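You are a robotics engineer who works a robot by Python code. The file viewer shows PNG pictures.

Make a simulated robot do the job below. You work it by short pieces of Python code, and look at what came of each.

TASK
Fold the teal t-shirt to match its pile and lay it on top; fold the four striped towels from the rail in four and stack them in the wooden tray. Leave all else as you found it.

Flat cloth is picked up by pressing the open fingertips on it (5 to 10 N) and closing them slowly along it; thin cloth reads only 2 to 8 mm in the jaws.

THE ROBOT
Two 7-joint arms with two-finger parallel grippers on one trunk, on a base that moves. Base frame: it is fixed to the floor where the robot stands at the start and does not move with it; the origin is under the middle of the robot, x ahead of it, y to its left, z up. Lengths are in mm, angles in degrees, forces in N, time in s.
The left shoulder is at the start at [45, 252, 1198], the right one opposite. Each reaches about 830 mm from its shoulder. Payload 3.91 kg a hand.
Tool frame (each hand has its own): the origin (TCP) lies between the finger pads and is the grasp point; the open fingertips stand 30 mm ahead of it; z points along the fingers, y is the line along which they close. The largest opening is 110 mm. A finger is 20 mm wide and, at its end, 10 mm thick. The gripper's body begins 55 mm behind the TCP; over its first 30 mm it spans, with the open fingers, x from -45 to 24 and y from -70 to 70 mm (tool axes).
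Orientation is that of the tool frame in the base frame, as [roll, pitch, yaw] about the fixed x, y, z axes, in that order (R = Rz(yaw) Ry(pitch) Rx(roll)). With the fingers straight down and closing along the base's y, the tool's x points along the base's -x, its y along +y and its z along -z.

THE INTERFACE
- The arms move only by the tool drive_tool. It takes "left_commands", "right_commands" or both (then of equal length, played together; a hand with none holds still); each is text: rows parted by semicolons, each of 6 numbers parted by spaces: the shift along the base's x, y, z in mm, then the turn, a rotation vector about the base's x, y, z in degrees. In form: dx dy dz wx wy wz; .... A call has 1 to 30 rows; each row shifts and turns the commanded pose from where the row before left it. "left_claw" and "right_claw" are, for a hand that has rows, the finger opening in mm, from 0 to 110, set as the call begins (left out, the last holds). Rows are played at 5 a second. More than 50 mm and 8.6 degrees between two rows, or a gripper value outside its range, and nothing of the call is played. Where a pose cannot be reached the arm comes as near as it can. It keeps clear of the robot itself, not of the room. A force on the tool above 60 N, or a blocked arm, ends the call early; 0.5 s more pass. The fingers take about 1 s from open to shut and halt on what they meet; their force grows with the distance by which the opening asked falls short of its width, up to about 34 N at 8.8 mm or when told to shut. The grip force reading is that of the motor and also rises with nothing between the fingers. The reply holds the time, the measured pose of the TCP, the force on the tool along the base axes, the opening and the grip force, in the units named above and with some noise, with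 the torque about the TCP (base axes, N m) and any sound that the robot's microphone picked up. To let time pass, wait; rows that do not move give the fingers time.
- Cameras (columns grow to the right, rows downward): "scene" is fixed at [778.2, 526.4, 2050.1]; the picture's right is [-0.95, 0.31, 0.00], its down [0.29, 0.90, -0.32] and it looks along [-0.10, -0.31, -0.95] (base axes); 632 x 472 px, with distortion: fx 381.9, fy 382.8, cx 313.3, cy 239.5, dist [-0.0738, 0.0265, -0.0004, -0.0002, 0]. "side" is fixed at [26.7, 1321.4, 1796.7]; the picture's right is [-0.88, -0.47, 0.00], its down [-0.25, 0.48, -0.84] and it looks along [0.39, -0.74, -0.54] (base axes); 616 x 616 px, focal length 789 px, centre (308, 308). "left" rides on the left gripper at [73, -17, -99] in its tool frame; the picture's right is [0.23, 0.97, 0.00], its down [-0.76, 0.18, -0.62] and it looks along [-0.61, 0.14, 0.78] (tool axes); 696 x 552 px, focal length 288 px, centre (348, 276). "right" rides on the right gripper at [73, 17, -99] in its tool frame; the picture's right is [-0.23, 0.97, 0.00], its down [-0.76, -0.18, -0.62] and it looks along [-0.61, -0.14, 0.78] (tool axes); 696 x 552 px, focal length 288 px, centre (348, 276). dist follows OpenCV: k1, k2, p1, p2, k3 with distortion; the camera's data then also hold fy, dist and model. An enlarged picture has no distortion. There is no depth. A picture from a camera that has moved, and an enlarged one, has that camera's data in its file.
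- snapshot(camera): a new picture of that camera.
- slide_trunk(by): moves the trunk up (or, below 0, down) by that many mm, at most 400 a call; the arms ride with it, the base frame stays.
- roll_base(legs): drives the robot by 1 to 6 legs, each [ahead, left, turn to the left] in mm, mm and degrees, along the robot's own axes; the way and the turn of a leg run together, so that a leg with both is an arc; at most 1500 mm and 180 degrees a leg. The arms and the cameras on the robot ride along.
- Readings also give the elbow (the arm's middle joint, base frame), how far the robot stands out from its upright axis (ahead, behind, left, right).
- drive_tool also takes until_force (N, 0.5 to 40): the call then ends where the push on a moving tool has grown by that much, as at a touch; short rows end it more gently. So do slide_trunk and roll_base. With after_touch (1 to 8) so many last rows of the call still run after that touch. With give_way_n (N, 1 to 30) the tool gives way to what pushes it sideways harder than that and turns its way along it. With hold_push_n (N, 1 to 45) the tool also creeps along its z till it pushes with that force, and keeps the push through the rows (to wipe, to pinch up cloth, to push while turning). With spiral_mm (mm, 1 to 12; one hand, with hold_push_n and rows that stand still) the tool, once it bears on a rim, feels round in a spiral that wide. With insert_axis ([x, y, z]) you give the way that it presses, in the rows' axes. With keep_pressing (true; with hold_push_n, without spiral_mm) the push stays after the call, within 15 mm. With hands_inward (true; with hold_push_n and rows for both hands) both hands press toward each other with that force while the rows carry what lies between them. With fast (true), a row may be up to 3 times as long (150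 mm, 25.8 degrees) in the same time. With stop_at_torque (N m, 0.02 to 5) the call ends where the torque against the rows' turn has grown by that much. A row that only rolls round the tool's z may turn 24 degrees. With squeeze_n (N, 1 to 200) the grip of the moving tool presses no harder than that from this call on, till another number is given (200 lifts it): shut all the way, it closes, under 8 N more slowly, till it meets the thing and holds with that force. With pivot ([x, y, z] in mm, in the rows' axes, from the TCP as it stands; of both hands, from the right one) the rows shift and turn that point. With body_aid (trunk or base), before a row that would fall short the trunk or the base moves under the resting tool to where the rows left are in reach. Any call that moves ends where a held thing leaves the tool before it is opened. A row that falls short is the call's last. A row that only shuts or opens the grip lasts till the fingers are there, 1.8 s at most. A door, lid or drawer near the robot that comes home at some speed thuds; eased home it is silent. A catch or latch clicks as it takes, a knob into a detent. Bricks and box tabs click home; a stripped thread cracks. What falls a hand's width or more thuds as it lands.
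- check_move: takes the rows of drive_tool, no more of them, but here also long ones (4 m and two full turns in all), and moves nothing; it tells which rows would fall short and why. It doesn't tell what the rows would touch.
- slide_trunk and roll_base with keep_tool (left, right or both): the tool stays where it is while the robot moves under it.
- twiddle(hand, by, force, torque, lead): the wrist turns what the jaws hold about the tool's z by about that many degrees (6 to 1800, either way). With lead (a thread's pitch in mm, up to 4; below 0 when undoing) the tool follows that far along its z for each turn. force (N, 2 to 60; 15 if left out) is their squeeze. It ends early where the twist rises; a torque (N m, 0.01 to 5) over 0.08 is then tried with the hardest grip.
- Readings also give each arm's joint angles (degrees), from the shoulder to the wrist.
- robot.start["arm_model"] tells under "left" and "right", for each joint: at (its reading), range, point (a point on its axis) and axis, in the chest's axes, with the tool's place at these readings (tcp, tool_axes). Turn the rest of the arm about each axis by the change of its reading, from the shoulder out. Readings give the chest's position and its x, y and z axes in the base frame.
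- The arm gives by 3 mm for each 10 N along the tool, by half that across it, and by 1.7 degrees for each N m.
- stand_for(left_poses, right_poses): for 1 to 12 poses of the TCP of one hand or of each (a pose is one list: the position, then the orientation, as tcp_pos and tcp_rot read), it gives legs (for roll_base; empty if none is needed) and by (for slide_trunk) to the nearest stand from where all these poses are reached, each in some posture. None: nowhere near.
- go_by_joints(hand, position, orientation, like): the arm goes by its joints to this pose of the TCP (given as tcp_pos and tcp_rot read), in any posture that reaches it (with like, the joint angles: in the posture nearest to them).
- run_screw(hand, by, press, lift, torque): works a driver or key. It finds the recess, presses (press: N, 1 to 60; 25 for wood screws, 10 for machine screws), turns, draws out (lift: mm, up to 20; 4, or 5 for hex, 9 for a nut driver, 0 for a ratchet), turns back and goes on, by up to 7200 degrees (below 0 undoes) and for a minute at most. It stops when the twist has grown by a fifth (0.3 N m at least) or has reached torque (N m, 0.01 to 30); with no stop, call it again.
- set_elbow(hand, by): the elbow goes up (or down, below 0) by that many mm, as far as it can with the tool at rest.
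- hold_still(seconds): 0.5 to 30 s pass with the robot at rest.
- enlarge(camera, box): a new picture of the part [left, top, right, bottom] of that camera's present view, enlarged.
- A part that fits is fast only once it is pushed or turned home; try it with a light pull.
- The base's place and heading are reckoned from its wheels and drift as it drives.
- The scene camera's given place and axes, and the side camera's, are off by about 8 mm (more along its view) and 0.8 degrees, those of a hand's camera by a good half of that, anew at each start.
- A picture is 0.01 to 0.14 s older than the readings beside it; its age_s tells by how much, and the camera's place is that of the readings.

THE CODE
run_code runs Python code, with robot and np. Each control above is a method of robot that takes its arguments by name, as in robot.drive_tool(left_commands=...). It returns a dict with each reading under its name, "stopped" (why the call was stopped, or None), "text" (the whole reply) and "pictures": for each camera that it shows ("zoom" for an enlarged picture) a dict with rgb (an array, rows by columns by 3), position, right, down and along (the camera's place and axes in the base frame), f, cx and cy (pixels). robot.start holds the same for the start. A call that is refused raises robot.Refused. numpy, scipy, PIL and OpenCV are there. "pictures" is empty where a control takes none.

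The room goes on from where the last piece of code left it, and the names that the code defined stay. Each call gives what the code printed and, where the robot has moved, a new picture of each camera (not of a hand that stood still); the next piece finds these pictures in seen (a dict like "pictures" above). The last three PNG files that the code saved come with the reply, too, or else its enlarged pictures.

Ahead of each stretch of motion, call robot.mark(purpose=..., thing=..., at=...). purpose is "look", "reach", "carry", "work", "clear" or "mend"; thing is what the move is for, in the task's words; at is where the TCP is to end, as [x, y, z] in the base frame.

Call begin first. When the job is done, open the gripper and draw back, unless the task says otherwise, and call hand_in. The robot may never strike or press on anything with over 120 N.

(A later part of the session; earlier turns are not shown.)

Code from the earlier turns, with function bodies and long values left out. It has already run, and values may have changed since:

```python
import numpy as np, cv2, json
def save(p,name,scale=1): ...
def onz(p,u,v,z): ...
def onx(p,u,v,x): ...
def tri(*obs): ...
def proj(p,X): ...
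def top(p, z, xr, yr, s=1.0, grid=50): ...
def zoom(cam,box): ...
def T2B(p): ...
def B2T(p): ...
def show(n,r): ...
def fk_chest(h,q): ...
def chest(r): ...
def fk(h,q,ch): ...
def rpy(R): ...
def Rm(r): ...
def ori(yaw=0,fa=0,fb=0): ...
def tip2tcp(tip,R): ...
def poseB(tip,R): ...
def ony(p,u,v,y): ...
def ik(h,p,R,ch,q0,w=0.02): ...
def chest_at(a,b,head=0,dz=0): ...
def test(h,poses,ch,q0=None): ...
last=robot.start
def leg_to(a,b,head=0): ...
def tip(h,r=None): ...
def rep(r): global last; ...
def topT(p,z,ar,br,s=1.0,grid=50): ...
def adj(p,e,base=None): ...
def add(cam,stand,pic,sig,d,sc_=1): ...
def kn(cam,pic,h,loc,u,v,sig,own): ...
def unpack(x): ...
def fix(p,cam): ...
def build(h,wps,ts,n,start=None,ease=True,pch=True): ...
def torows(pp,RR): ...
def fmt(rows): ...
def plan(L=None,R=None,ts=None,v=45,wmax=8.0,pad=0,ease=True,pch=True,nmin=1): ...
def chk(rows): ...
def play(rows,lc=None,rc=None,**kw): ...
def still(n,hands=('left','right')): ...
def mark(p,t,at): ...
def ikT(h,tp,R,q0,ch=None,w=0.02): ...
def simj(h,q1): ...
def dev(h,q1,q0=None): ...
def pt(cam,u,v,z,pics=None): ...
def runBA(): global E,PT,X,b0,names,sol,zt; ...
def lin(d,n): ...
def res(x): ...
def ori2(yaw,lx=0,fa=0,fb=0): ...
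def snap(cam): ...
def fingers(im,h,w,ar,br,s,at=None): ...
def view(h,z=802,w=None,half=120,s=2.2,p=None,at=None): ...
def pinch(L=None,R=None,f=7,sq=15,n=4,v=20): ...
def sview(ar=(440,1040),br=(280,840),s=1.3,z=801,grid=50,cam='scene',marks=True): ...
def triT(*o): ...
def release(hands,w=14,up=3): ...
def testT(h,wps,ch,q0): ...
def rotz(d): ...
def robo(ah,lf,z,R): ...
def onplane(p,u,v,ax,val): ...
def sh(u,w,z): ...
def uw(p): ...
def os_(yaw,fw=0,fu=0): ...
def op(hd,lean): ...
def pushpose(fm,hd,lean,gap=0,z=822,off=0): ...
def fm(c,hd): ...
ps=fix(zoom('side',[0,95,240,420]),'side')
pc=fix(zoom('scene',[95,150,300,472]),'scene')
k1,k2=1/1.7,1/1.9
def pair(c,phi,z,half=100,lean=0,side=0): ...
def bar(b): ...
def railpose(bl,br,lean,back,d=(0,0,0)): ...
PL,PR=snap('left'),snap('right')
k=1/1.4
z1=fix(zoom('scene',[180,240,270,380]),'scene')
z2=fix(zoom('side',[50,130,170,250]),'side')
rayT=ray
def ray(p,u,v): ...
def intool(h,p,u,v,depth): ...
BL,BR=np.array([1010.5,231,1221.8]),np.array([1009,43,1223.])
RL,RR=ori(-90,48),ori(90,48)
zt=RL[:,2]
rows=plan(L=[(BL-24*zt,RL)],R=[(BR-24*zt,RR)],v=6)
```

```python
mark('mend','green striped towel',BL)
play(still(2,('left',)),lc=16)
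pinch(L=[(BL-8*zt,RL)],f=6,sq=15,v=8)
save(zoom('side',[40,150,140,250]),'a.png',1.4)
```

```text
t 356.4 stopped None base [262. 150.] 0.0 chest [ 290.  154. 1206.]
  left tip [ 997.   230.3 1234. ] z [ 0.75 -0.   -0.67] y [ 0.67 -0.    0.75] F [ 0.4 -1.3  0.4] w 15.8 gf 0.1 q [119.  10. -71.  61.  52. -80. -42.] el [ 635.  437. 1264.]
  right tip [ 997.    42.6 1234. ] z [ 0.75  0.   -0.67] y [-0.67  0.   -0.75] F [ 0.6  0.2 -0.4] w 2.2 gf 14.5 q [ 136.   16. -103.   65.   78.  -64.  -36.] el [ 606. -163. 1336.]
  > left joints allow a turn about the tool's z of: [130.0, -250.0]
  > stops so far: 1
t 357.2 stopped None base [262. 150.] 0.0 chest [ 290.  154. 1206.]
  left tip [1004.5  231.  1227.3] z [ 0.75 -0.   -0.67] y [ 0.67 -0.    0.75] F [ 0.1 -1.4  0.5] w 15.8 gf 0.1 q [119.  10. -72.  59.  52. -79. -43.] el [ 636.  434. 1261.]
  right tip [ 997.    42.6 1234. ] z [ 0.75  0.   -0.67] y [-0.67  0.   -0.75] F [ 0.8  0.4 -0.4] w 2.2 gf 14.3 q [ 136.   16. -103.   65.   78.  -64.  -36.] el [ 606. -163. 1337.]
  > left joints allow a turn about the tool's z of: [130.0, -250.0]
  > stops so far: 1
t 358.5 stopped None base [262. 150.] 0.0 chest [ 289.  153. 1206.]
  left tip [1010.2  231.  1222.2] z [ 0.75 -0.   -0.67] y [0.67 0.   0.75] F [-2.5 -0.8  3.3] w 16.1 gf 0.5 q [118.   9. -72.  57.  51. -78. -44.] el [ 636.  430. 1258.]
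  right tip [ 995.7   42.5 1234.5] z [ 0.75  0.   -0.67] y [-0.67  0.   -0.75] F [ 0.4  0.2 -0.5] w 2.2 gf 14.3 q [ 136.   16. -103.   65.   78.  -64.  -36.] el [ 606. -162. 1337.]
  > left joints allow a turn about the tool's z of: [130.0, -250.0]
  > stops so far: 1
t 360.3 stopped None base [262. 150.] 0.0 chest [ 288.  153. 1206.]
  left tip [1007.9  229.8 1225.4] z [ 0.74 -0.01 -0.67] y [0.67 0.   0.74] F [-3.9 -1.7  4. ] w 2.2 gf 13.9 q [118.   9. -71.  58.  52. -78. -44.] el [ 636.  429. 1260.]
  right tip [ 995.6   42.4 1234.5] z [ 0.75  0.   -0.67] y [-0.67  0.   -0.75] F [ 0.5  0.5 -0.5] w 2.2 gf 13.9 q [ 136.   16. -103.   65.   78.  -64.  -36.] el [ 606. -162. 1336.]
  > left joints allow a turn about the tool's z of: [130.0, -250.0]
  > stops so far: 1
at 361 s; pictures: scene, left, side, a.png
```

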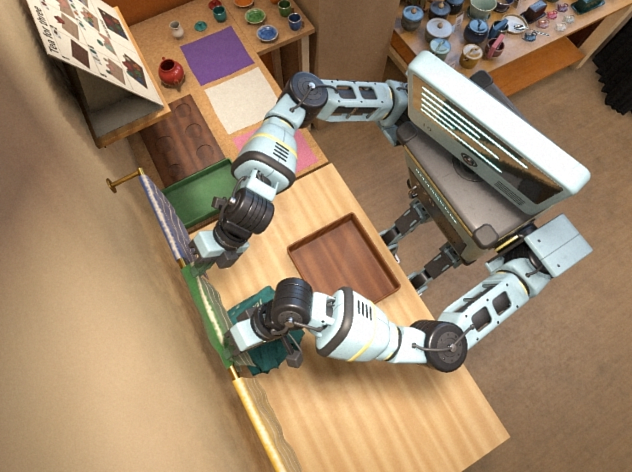

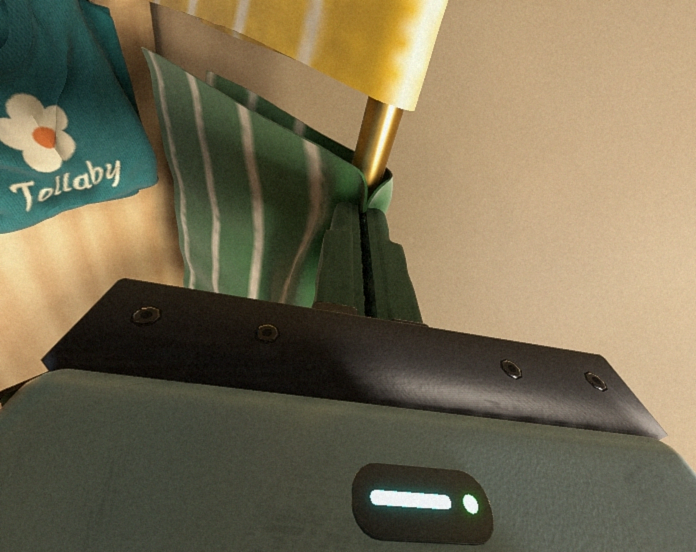

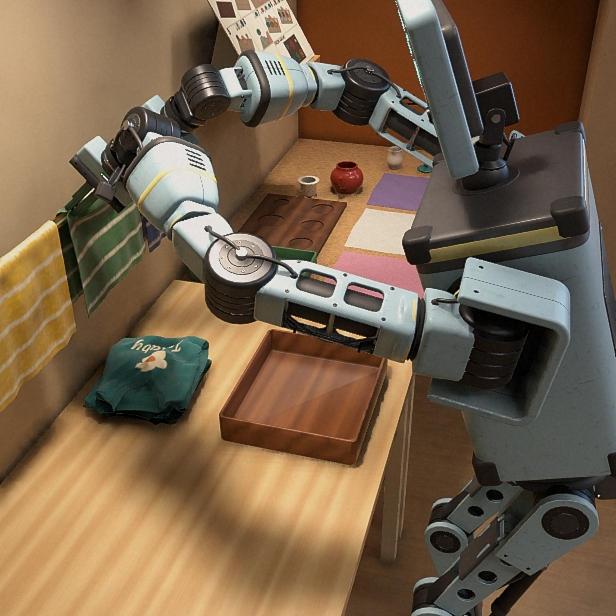

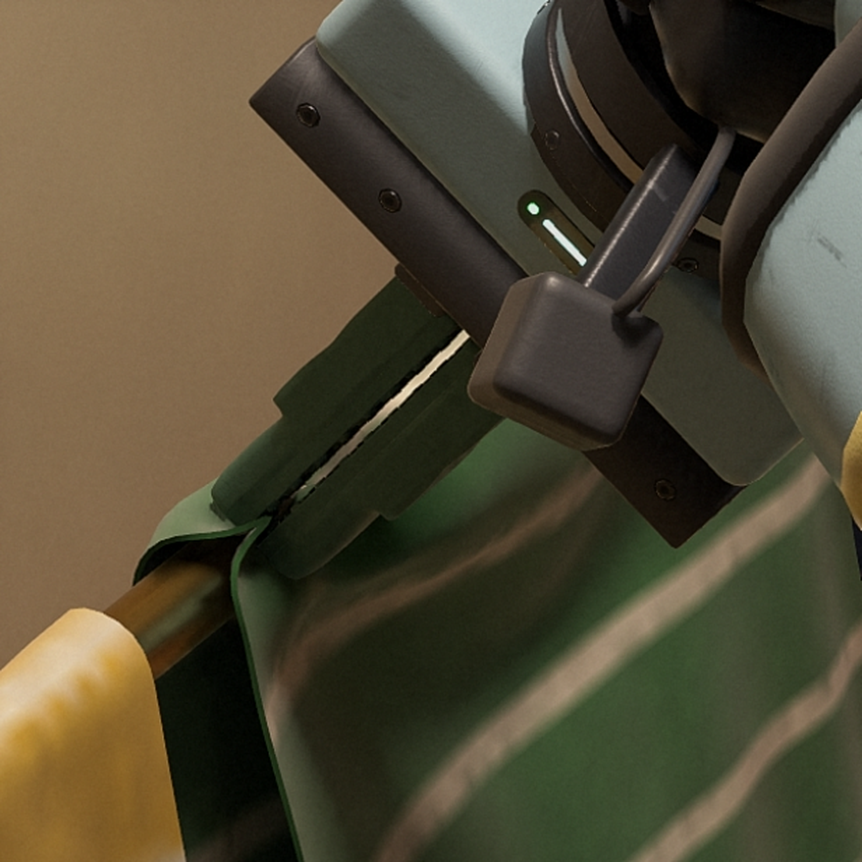

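```python
mark('carry','green striped towel',(620,440,810))
def two(c,z,half,lean,phi=0,side=0,dzl=0):
    L,R=pair(c,phi,z,half,lean,side);return (L[0]+[0,0,dzl],L[1]),R
hw=94
w=[two((985,137),1248,hw,48),two((925,137),1325,hw,50),two((855,150),1385,hw,52),two((815,200),1330,hw,42)]
rows=plan(L=[x[0] for x in w],R=[x[1] for x in w],v=32)
if chk(rows):
    play(rows,squeeze_n=18)
    rep(robot.roll_base(legs=[leg_to(250,330,0)]))
    save(snap('left'),'a.png',1.3);save(snap('right'),'b.png',1.3)
```

```text
12 rows: every row is in reach
t 363.5 stopped None base [262. 150.] 0.0 chest [ 290.  153. 1206.]
  left tip [ 816.8  295.1 1326.5] z [ 0.67  0.01 -0.74] y [ 0.74 -0.    0.67] F [ 0.2 -0.7  0.3] w 2.2 gf 16.9 q [ 135.   30.  -72.   95.   76. -101.  -29.] el [ 578.  547. 1339.]
  right tip [ 815.9  106.6 1329.1] z [ 0.67 -0.   -0.75] y [-0.75  0.   -0.67] F [ 0.5 -0.  -0.3] w 2.2 gf 16.7 q [150.  17. -92.  86.  89. -87. -21.] el [ 556. -168. 1412.]
  > left joints allow a turn about the tool's z of: [140.0, -200.0]
  > right joints allow a turn about the tool's z of: [190.0, -150.0]
  > stops so far: 1
t 366.2 stopped None base [254. 337.] 0.1 chest [ 278.  340. 1206.]
  left tip [ 805.4  483.5 1326.5] z [ 0.67  0.01 -0.74] y [ 0.74 -0.    0.67] F [ 0.2 -1.   0.2] w 2.2 gf 16.9 q [ 135.   30.  -72.   95.   76. -101.  -29.] el [ 565.  733. 1339.]
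  right tip [ 805.3  295.1 1329.6] z [ 0.67 -0.   -0.74] y [-0.74 -0.   -0.67] F [ 0.3  0.6 -0.1] w 2.2 gf 16.5 q [150.  17. -92.  86.  89. -87. -21.] el [ 546.   18. 1412.]
  > stops so far: 1
at 366 s; pictures: scene, right, left, side, a.png, b.png
```

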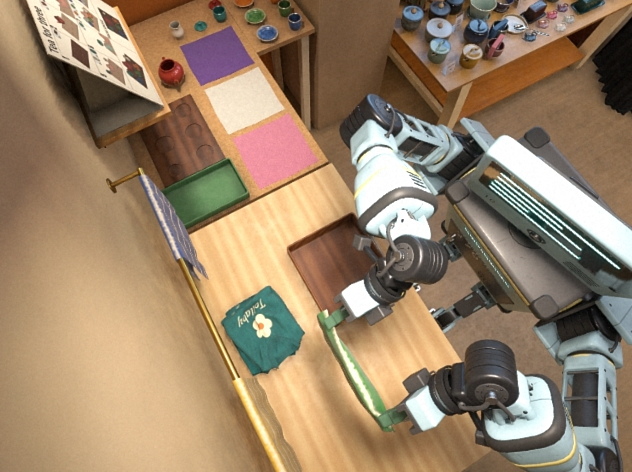

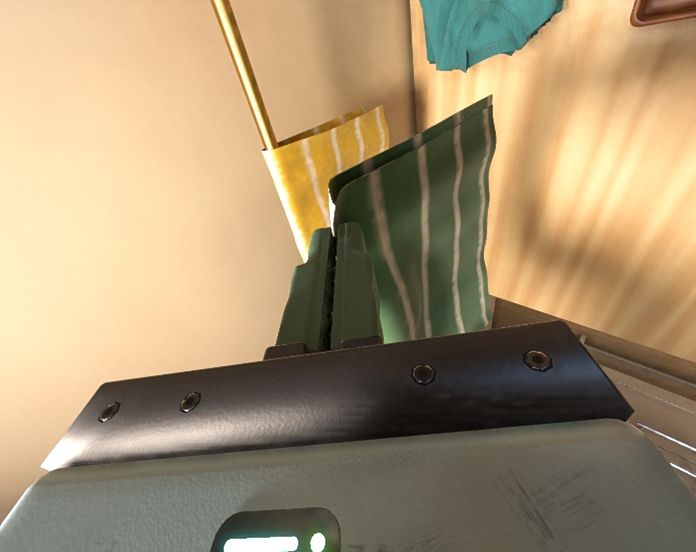

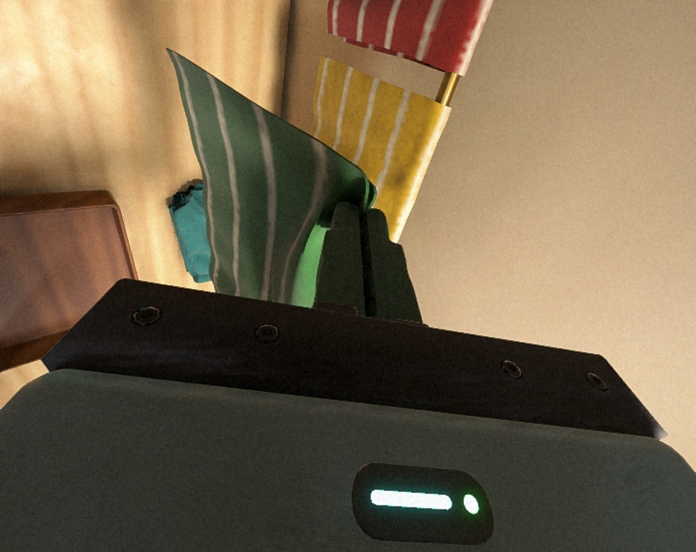

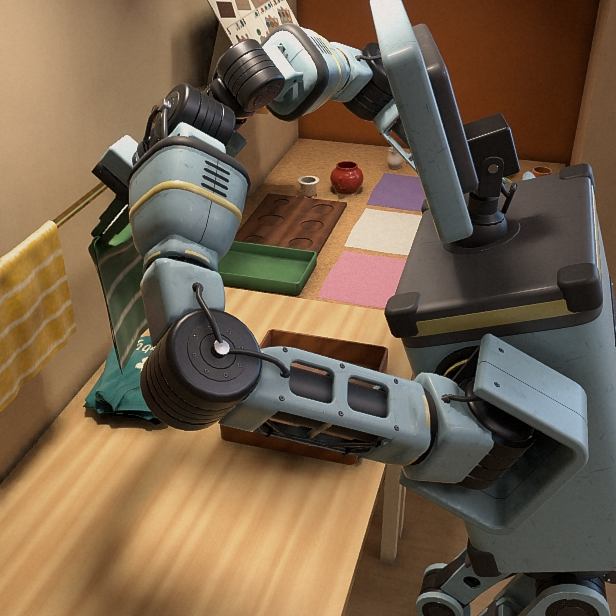

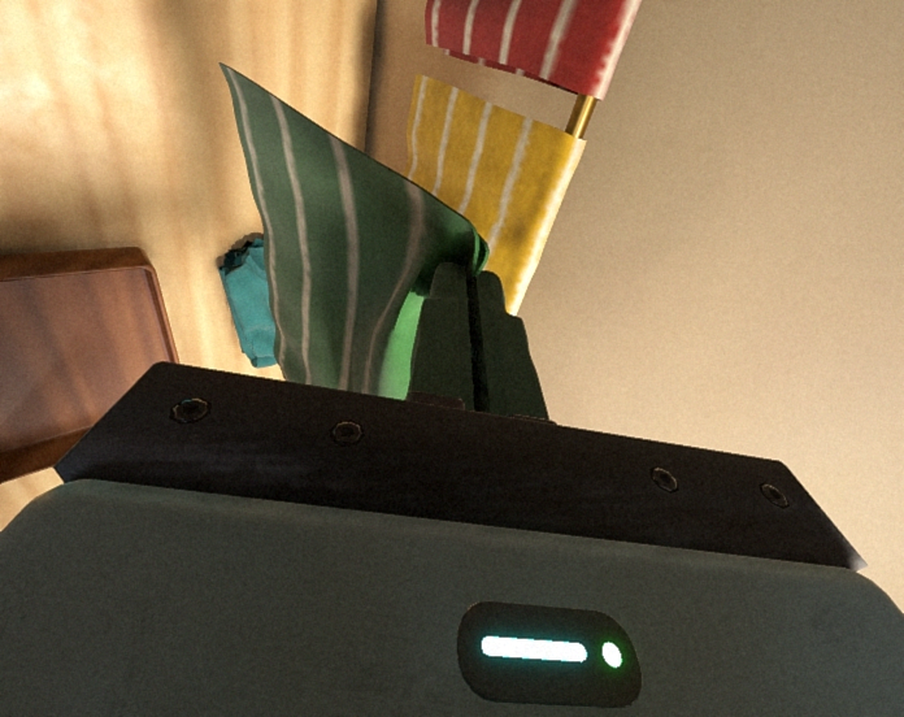

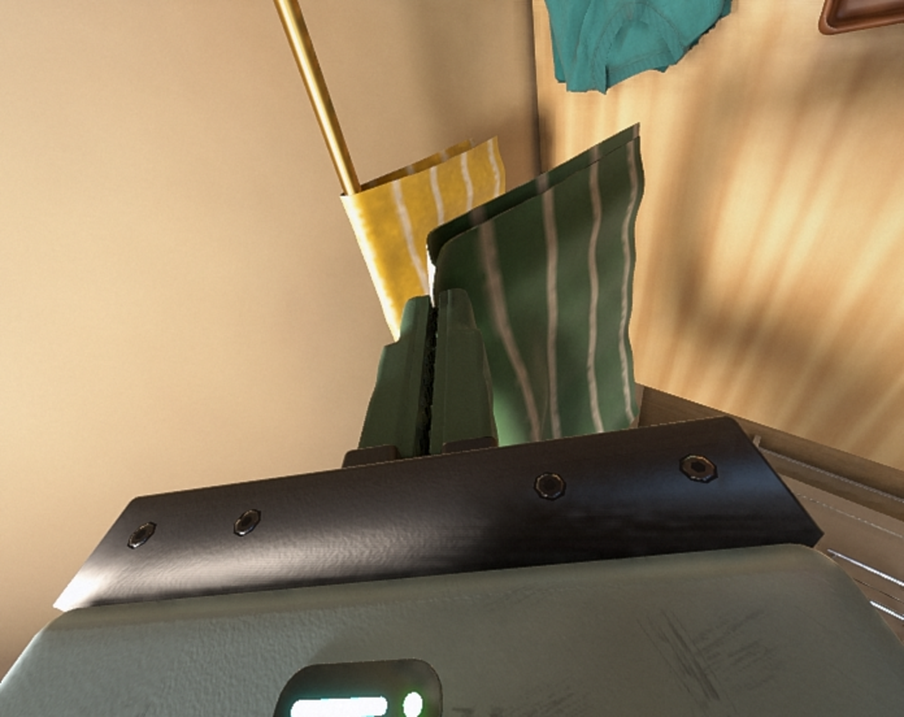

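```python
def laydown(b,a0=835,L=213,hw=94):
    w=[two((a0+22,b),1110,hw,26),two((a0,b),1014,hw,20),two((a0-50,b),964,hw,22),two((a0-135,b),882,hw,27),two((a0-L+8,b),815,hw,32),two((a0-L,b),811,hw,33)]
    return plan(L=[x[0] for x in w],R=[x[1] for x in w],v=36)
rows=laydown(435)
if chk(rows):
    play(rows)
    save(sview((540,940),(250,650),2.4),'a.png')
```

```text
19 rows: every row is in reach
t 370.8 stopped None base [254. 337.] 0.1 chest [ 279.  339. 1206.]
  left tip [621.7 529.1 811. ] z [ 0.54 -0.   -0.84] y [ 0.84 -0.    0.54] F [ 0.1 -1.1  0.3] w 2.0 gf 16.7 q [  77.   50. -103.  136.   14.  -83.    7.] el [ 490.  830. 1065.]
  right tip [621.9 341.1 811.6] z [ 0.54  0.   -0.84] y [-0.84 -0.   -0.54] F [0.6 0.8 0.1] w 2.2 gf 16.3 q [ 104.    2. -125.  118.   40.  -83.   42.] el [ 628.  104. 1151.]
  > left joints allow a turn about the tool's z of: [210.0, -250.0]
  > right joints allow a turn about the tool's z of: [220.0, -80.0]
  > stops so far: 1
at 371 s; pictures: scene, right, left, side, a.png
```

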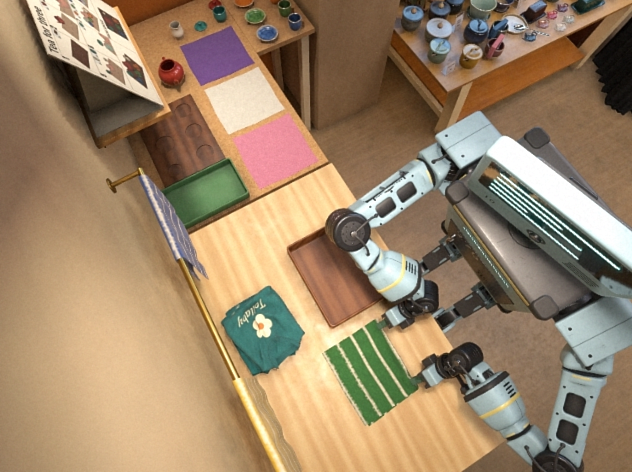

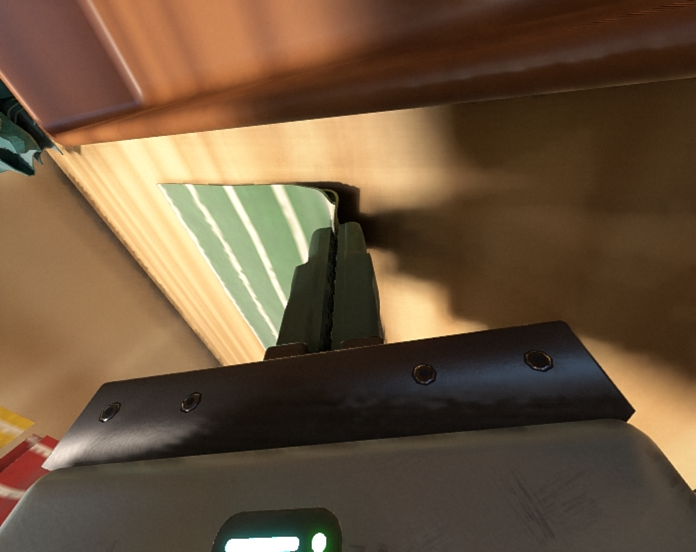

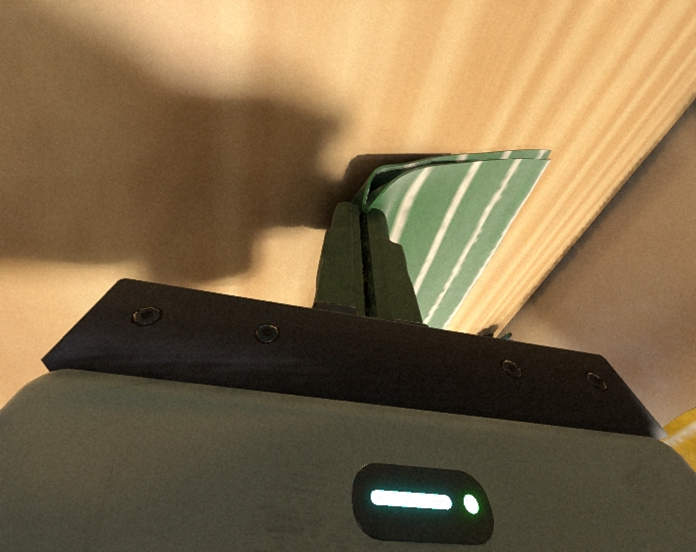

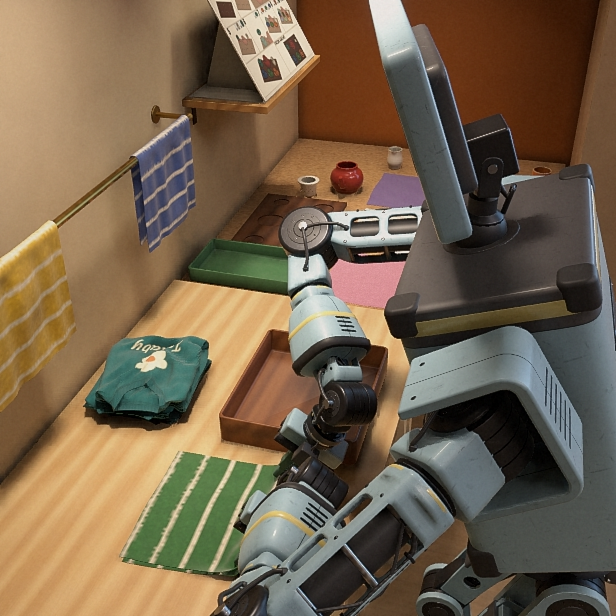

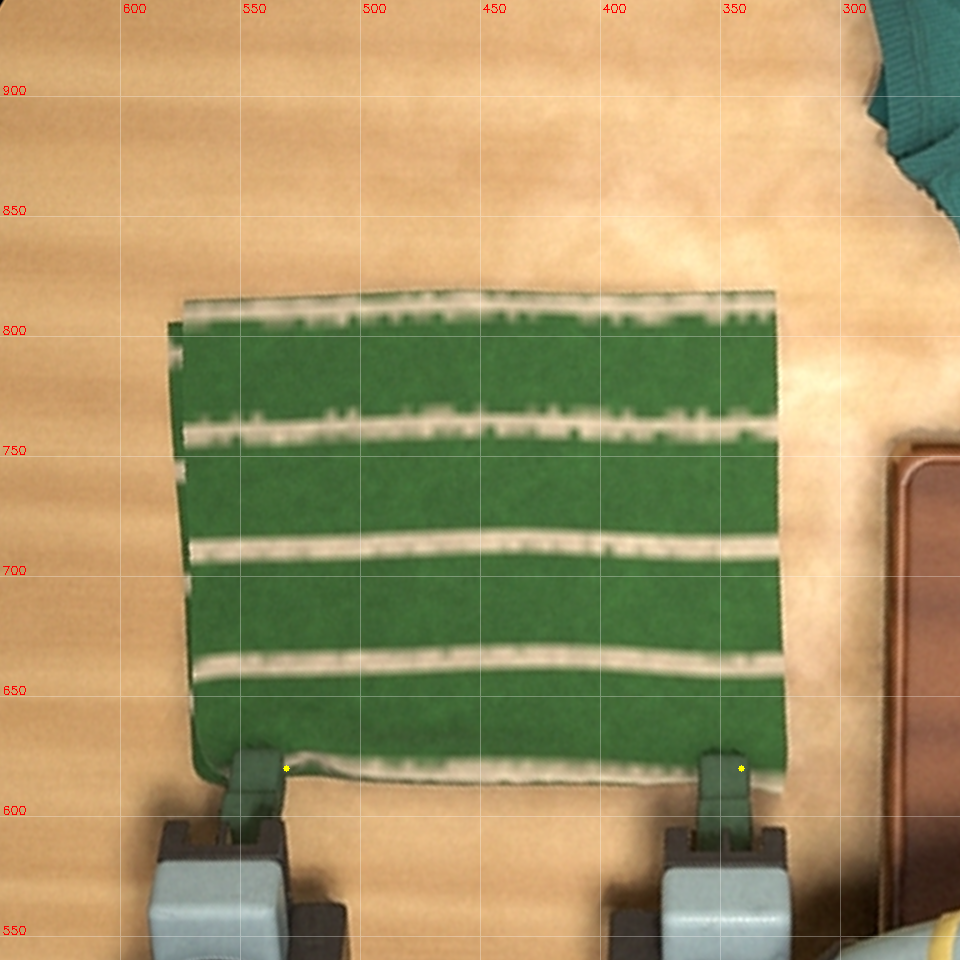

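```python
def to_centre(b0,aN,aF,bN,bF,hw=94,a1=622):
    mark('clear','striped towel',(a1,b0,815))
    release(('left','right'),w=16,up=1)
    mark('reach','striped towel',((aN+aF)/2,(bN+bF)/2,802))
    rows=plan(L=[((a1-14,b0+hw,842),ori(-94,28)),((725,b0+hw-10,875),ori(-135,10)),((aF,bF,826),ori(-180,0))],
              R=[((a1-14,b0-hw,842),ori(86,28)),((612,b0-hw+50,875),ori(45,12)),((aN,bN,826),ori(0,0))],v=40)
    if chk(rows): play(rows,lc=28,rc=28)
to_centre(435,634,790,440,440)
save(np.hstack([view('left',802,half=140,s=2.1),view('right',802,half=140,s=2.1)]),'a.png')
```

```text
t 371.4 stopped None base [254. 337.] 0.1 chest [ 279.  339. 1206.]
  left tip [621.8 529.2 811.9] z [ 0.54 -0.   -0.84] y [ 0.84 -0.    0.54] F [ 0.  -0.9  0.3] w 16.1 gf 0.1 q [  77.   50. -103.  136.   14.  -83.    7.] el [ 490.  830. 1066.]
  right tip [621.7 341.  811.5] z [ 0.54  0.01 -0.84] y [-0.84  0.   -0.54] F [0.5 0.5 0.2] w 16.3 gf 0.0 q [ 104.    2. -125.  118.   39.  -83.   42.] el [ 628.  103. 1150.]
  > left joints allow a turn about the tool's z of: [210.0, -250.0]
  > right joints allow a turn about the tool's z of: [220.0, -80.0]
  > stops so far: 1
14 rows: every row is in reach
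t 374.6 stopped None base [254. 337.] 0.1 chest [ 278.  339. 1206.]
  left tip [789.9 439.3 826.3] z [ 0. -0. -1.] y [ 0. -1.  0.] F [0.  0.5 0.2] w 27.9 gf 0.0 q [  99.   20. -100.   77.   83.  -74. -121.] el [ 613.  677. 1134.]
  right tip [633.9 439.8 826.5] z [-0.01  0.   -1.  ] y [-0.  1.  0.] F [-0.   0.4  0. ] w 28.2 gf 0.0 q [ 90.  -3. -95.  86.  71. -85.  90.] el [ 608.  135. 1085.]
  > left joints allow a turn about the tool's z of: [50.0, -310.0]
  > right joints allow a turn about the tool's z of: [110.0, -260.0]
  > stops so far: 1
at 375 s; pictures: scene, right, left, side, a.png
```

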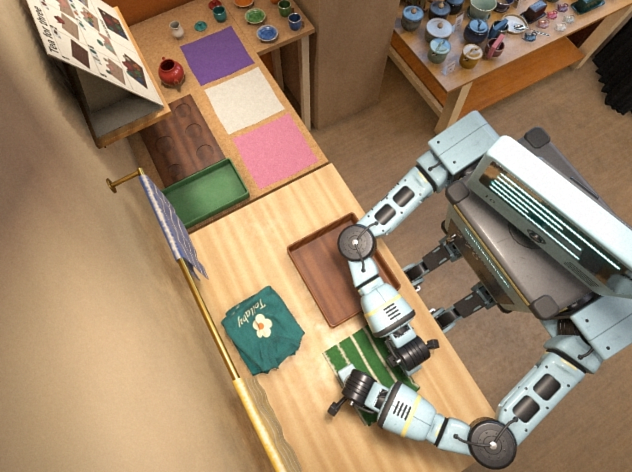

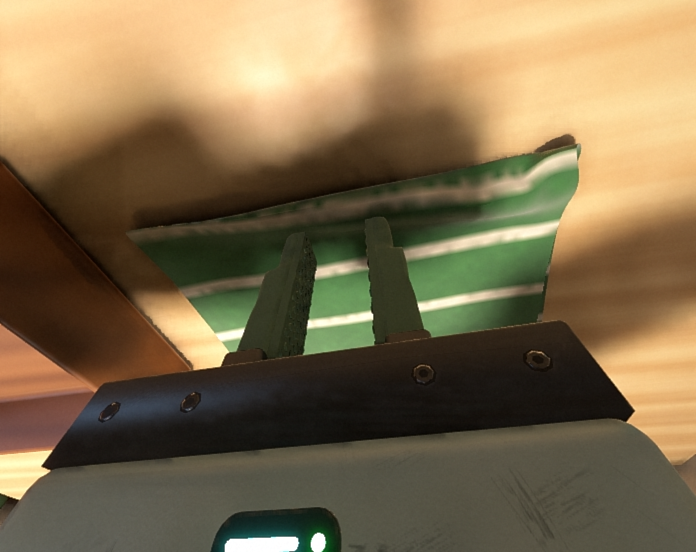

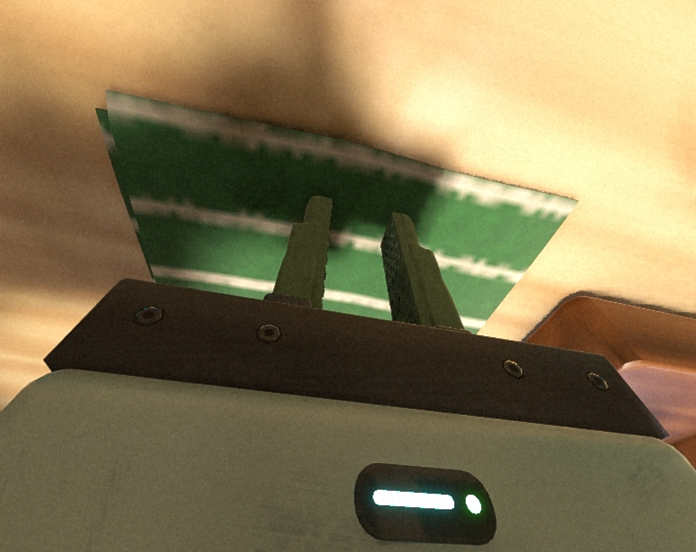

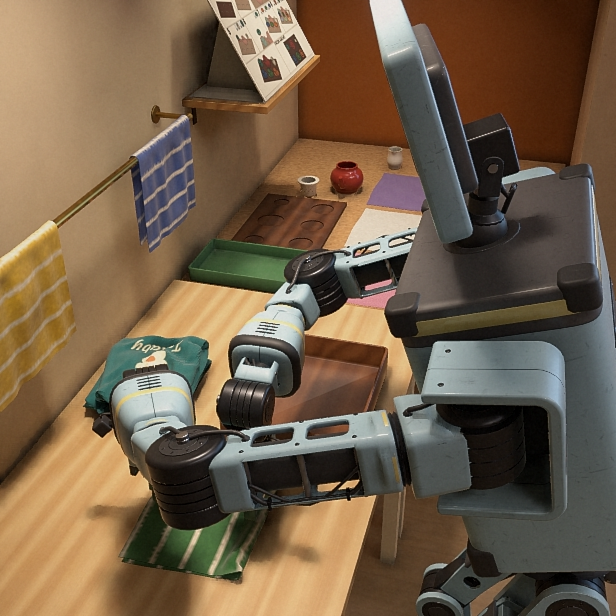

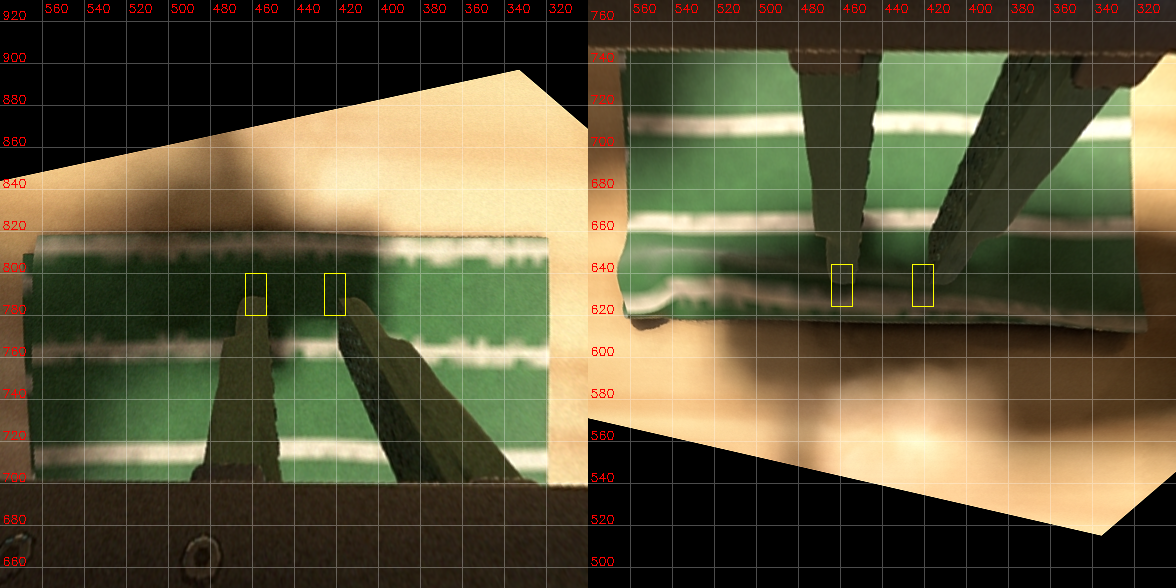

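```python
pinch(L=[((790,443,805),ori(-180))],R=[((636,440,802),ori(0))],f=8,sq=15)
mark('work','green striped towel',(627,140,815))
rows=plan(L=[((790,443,850),ori(-180))],R=[((636,440,848),ori(0))],v=15)
if last['left_grip_width']>1.5 and last['right_grip_width']>1.5: play(rows)
save(snap('left'),'a.png',1.3);save(snap('right'),'b.png',1.3)
```

```text
t 375.5 stopped None base [254. 337.] 0.1 chest [ 278.  339. 1206.]
  left tip [790.  442.9 804.6] z [ 0. -0. -1.] y [ 0. -1.  0.] F [ 0.1 -0.   0.2] w 27.9 gf 0.1 q [  97.   20. -101.   75.   82.  -72. -122.] el [ 611.  676. 1122.]
  right tip [635.7 439.8 801.8] z [-0.01 -0.   -1.  ] y [-0.  1.  0.] F [0.1 0.4 0.2] w 28.2 gf 0.0 q [ 88.  -3. -96.  83.  69. -83.  89.] el [ 603.  138. 1073.]
  > left joints allow a turn about the tool's z of: [50.0, -300.0]
  > right joints allow a turn about the tool's z of: [110.0, -260.0]
  > stops so far: 1
t 376.5 stopped None base [254. 337.] 0.1 chest [ 277.  339. 1206.]
  left tip [790.1 443.3 800.8] z [ 0.01 -0.   -1.  ] y [-0. -1. -0.] F [1.  0.6 7.8] w 27.9 gf 0.1 q [  96.   19. -101.   75.   81.  -72. -122.] el [ 610.  674. 1119.]
  right tip [635.7 440.5 799.1] z [-0.  0. -1.] y [-0.  1.  0.] F [-0.5 -0.5 11.6] w 27.9 gf 0.1 q [ 87.  -4. -97.  82.  69. -82.  88.] el [ 602.  138. 1071.]
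  > left joints allow a turn about the tool's z of: [50.0, -300.0]
  > right joints allow a turn about the tool's z of: [110.0, -260.0]
  > stops so far: 1
t 378.8 stopped None base [254. 337.] 0.1 chest [ 277.  339. 1206.]
  left tip [790.1 443.  800.8] z [ 0.  0. -1.] y [-0. -1. -0.] F [-1.2 -0.2  8.3] w 7.3 gf 15.7 q [  96.   19. -101.   74.   81.  -72. -122.] el [ 610.  673. 1119.]
  right tip [636.  440.9 799.2] z [ 0. -0. -1.] y [-0.  1. -0.] F [1.9 1.4 6.7] w 2.6 gf 14.6 q [ 87.  -4. -97.  82.  68. -82.  89.] el [ 601.  139. 1071.]
  > left joints allow a turn about the tool's z of: [50.0, -300.0]
  > right joints allow a turn about the tool's z of: [110.0, -260.0]
  > stops so far: 1
t 380.2 stopped None base [254. 337.] 0.1 chest [ 278.  339. 1206.]
  left tip [789.6 443.2 847. ] z [-0. -0. -1.] y [-0. -1.  0.] F [-0.1  0.1 -0.2] w 2.2 gf 14.6 q [ 100.   21.  -98.   79.   83.  -77. -121.] el [ 612.  684. 1141.]
  right tip [635.7 439.  845.1] z [-0. -0. -1.] y [ 0.  1. -0.] F [0.2 0.4 0. ] w 2.2 gf 13.2 q [ 91.  -3. -93.  87.  71. -87.  90.] el [ 610.  133. 1090.]
  > left joints allow a turn about the tool's z of: [50.0, -290.0]
  > right joints allow a turn about the tool's z of: [100.0, -260.0]
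  > stops so far: 1
at 380 s; pictures: scene, right, left, side, a.png, b.png
```

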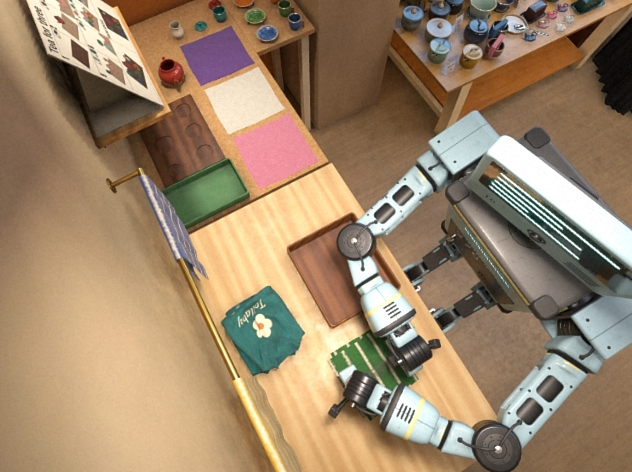

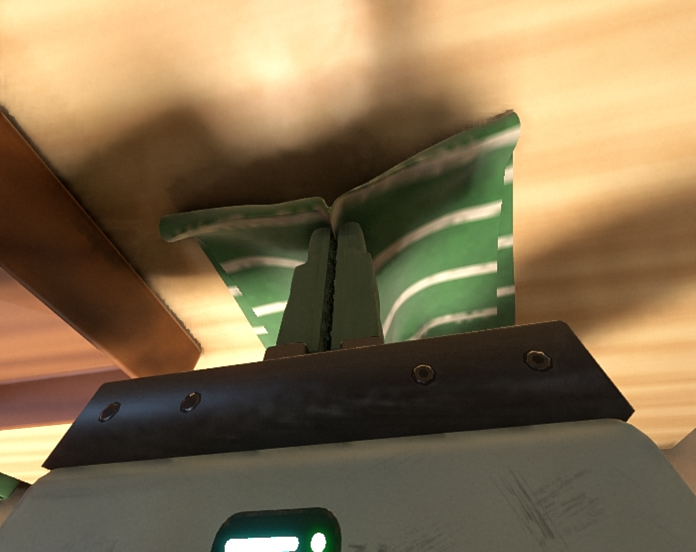

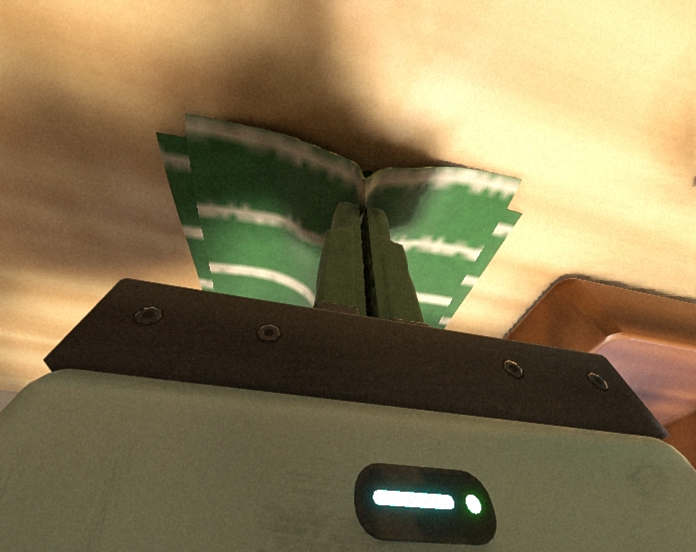

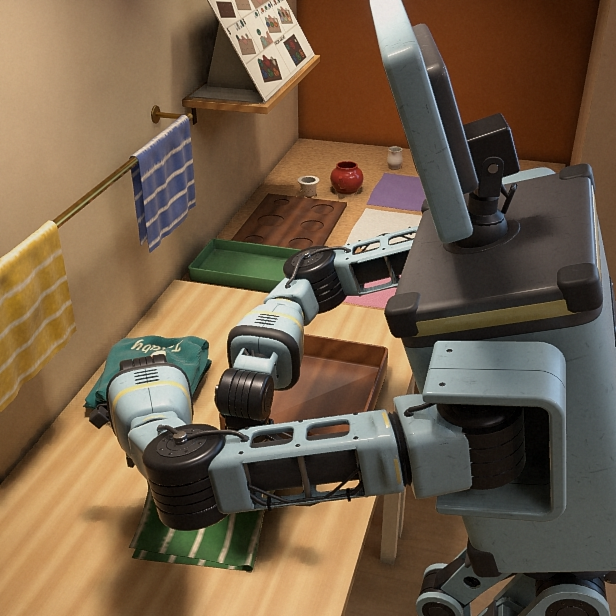

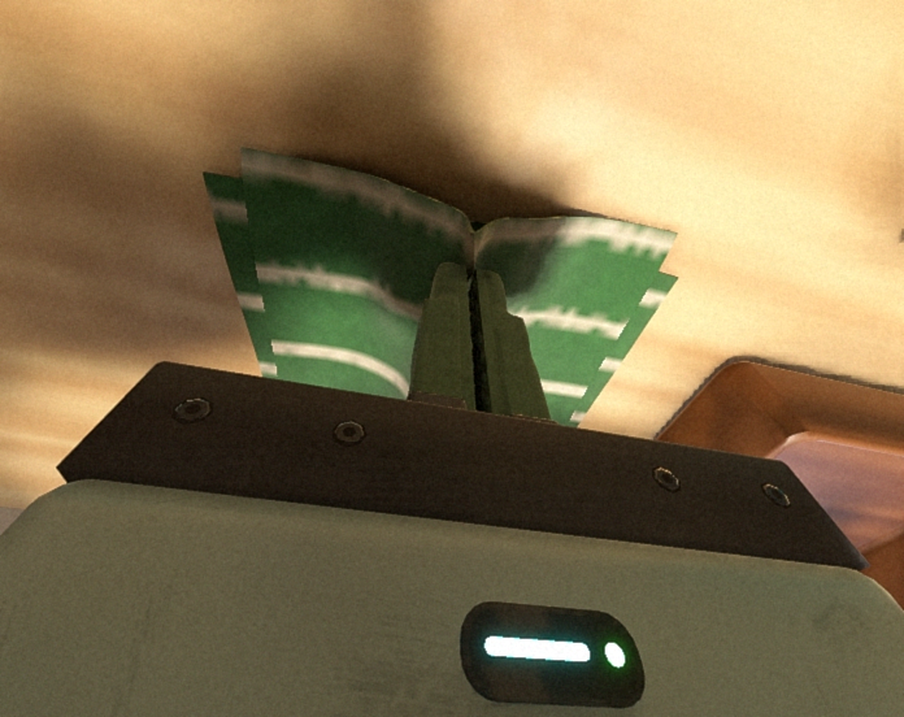

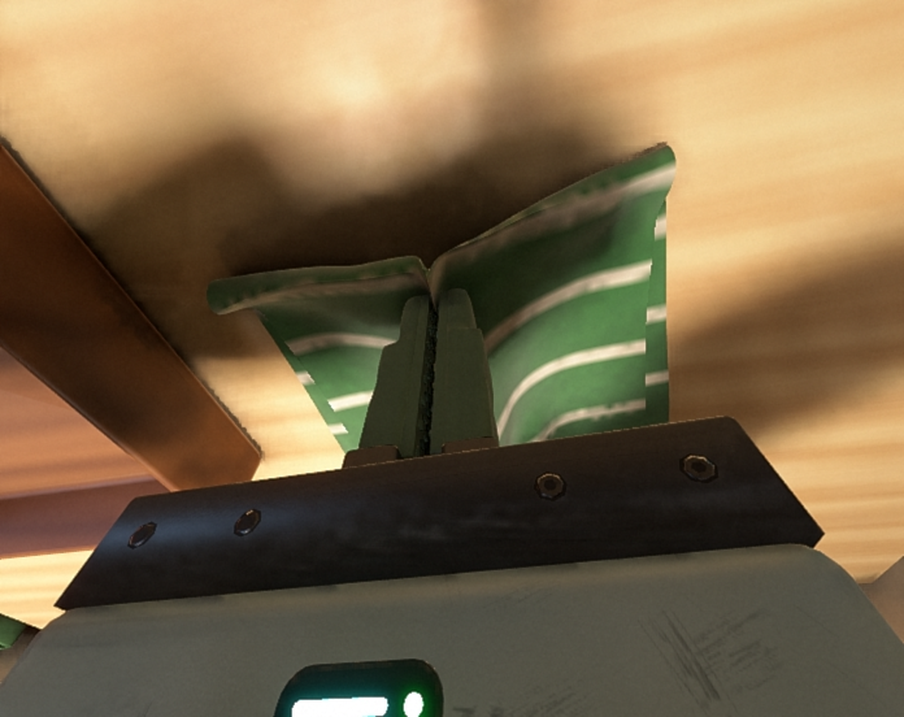

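```python
mark('mend','green striped towel',(713,441,802))
play(plan(L=[((790,443,820),ori(-180))],R=[((636,440,818),ori(0))],v=15))
play(still(3),56,56)
pinch(L=[((788,443,805),ori(-180))],R=[((638,440,802),ori(0))],f=8,sq=15)
mark('work','green striped towel',(627,140,815))
rows=plan(L=[((788,443,850),ori(-180))],R=[((638,440,848),ori(0))],v=15)
if last['left_grip_width']>1.5 and last['right_grip_width']>1.5: play(rows)
save(snap('left'),'a.png',1.3);save(snap('right'),'b.png',1.3)
```

```text
t 381.2 stopped None base [254. 337.] 0.1 chest [ 278.  339. 1206.]
  left tip [790.3 442.9 819.1] z [-0. -0. -1.] y [-0. -1.  0.] F [-0.1  0.1  0. ] w 2.2 gf 14.2 q [  97.   20.  -99.   76.   82.  -75. -122.] el [ 610.  679. 1125.]
  right tip [636.5 439.8 817.1] z [ 0.  0. -1.] y [-0.  1.  0.] F [0.  0.6 0.5] w 2.2 gf 13.1 q [ 88.  -3. -95.  84.  69. -85.  89.] el [ 605.  135. 1076.]
  > left joints allow a turn about the tool's z of: [50.0, -300.0]
  > right joints allow a turn about the tool's z of: [110.0, -260.0]
  > stops so far: 1
t 382.4 stopped None base [254. 337.] 0.1 chest [ 278.  339. 1206.]
  left tip [790.4 442.8 819.6] z [-0. -0. -1.] y [ 0.01 -1.    0.  ] F [0. 0. 0.] w 55.9 gf 0.0 q [  97.   20.  -99.   76.   82.  -75. -121.] el [ 610.  679. 1125.]
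  right tip [636.3 440.1 817.4] z [ 0.  0. -1.] y [-0.  1.  0.] F [-0.2  0.5  0.3] w 55.9 gf 0.0 q [ 88.  -3. -95.  84.  69. -85.  89.] el [ 605.  135. 1076.]
  > left joints allow a turn about the tool's z of: [50.0, -300.0]
  > right joints allow a turn about the tool's z of: [110.0, -260.0]
  > stops so far: 1
t 383.1 stopped None base [254. 337.] 0.1 chest [ 278.  339. 1206.]
  left tip [788.  443.2 805.1] z [-0. -0. -1.] y [-0. -1.  0.] F [0.  0.1 0.2] w 55.9 gf 0.0 q [  96.   20.  -99.   76.   80.  -73. -122.] el [ 609.  677. 1118.]
  right tip [637.9 440.1 802.1] z [ 0.  0. -1.] y [-0.  1.  0.] F [0.1 0.4 0. ] w 55.9 gf 0.1 q [ 88.  -3. -96.  83.  68. -83.  89.] el [ 602.  137. 1072.]
  > left joints allow a turn about the tool's z of: [50.0, -300.0]
  > right joints allow a turn about the tool's z of: [110.0, -260.0]
  > stops so far: 1
t 384.2 stopped None base [254. 337.] 0.1 chest [ 277.  339. 1206.]
  left tip [788.  443.2 800.6] z [ 0. -0. -1.] y [-0. -1. -0.] F [-0.9  1.9  9.9] w 55.7 gf 0.1 q [  95.   20.  -99.   75.   80.  -73. -122.] el [ 608.  675. 1115.]
  right tip [637.6 440.1 799.1] z [ 0.01  0.   -1.  ] y [-0.  1.  0.] F [ 1.  -0.9  9.9] w 55.9 gf 0.2 q [ 87.  -3. -96.  82.  68. -82.  88.] el [ 601.  138. 1070.]
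  > left joints allow a turn about the tool's z of: [50.0, -300.0]
  > right joints allow a turn about the tool's z of: [110.0, -260.0]
  > stops so far: 1
t 388.1 stopped None base [254. 337.] 0.1 chest [ 277.  339. 1206.]
  left tip [788.2 443.  800.6] z [ 0.01  0.   -1.  ] y [-0. -1. -0.] F [-1.2  1.8  9.3] w 3.7 gf 14.4 q [  95.   19.  -99.   75.   80.  -73. -122.] el [ 608.  675. 1114.]
  right tip [637.9 440.5 799.3] z [-0.    0.01 -1.  ] y [-0.01  1.    0.01] F [2.1 0.9 5.7] w 4.0 gf 14.2 q [ 87.  -3. -96.  82.  68. -82.  88.] el [ 601.  137. 1069.]
  > left joints allow a turn about the tool's z of: [50.0, -300.0]
  > right joints allow a turn about the tool's z of: [110.0, -260.0]
  > stops so far: 1
t 389.5 stopped None base [254. 337.] 0.1 chest [ 278.  339. 1206.]
  left tip [787.8 443.4 846.5] z [-0.01  0.   -1.  ] y [-0.01 -1.   -0.  ] F [-0.1  0.1 -0.4] w 3.7 gf 14.3 q [  99.   21.  -97.   79.   82.  -78. -121.] el [ 611.  686. 1136.]
  right tip [638.1 439.2 844.7] z [-0.   -0.01 -1.  ] y [ 0.01  1.   -0.01] F [0.3 0.6 0.1] w 3.7 gf 13.6 q [ 90.  -3. -92.  86.  71. -88.  90.] el [ 610.  134. 1089.]
  > left joints allow a turn about the tool's z of: [50.0, -310.0]
  > right joints allow a turn about the tool's z of: [100.0, -260.0]
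  > stops so far: 1
at 389 s; pictures: scene, side, a.png, b.png
```

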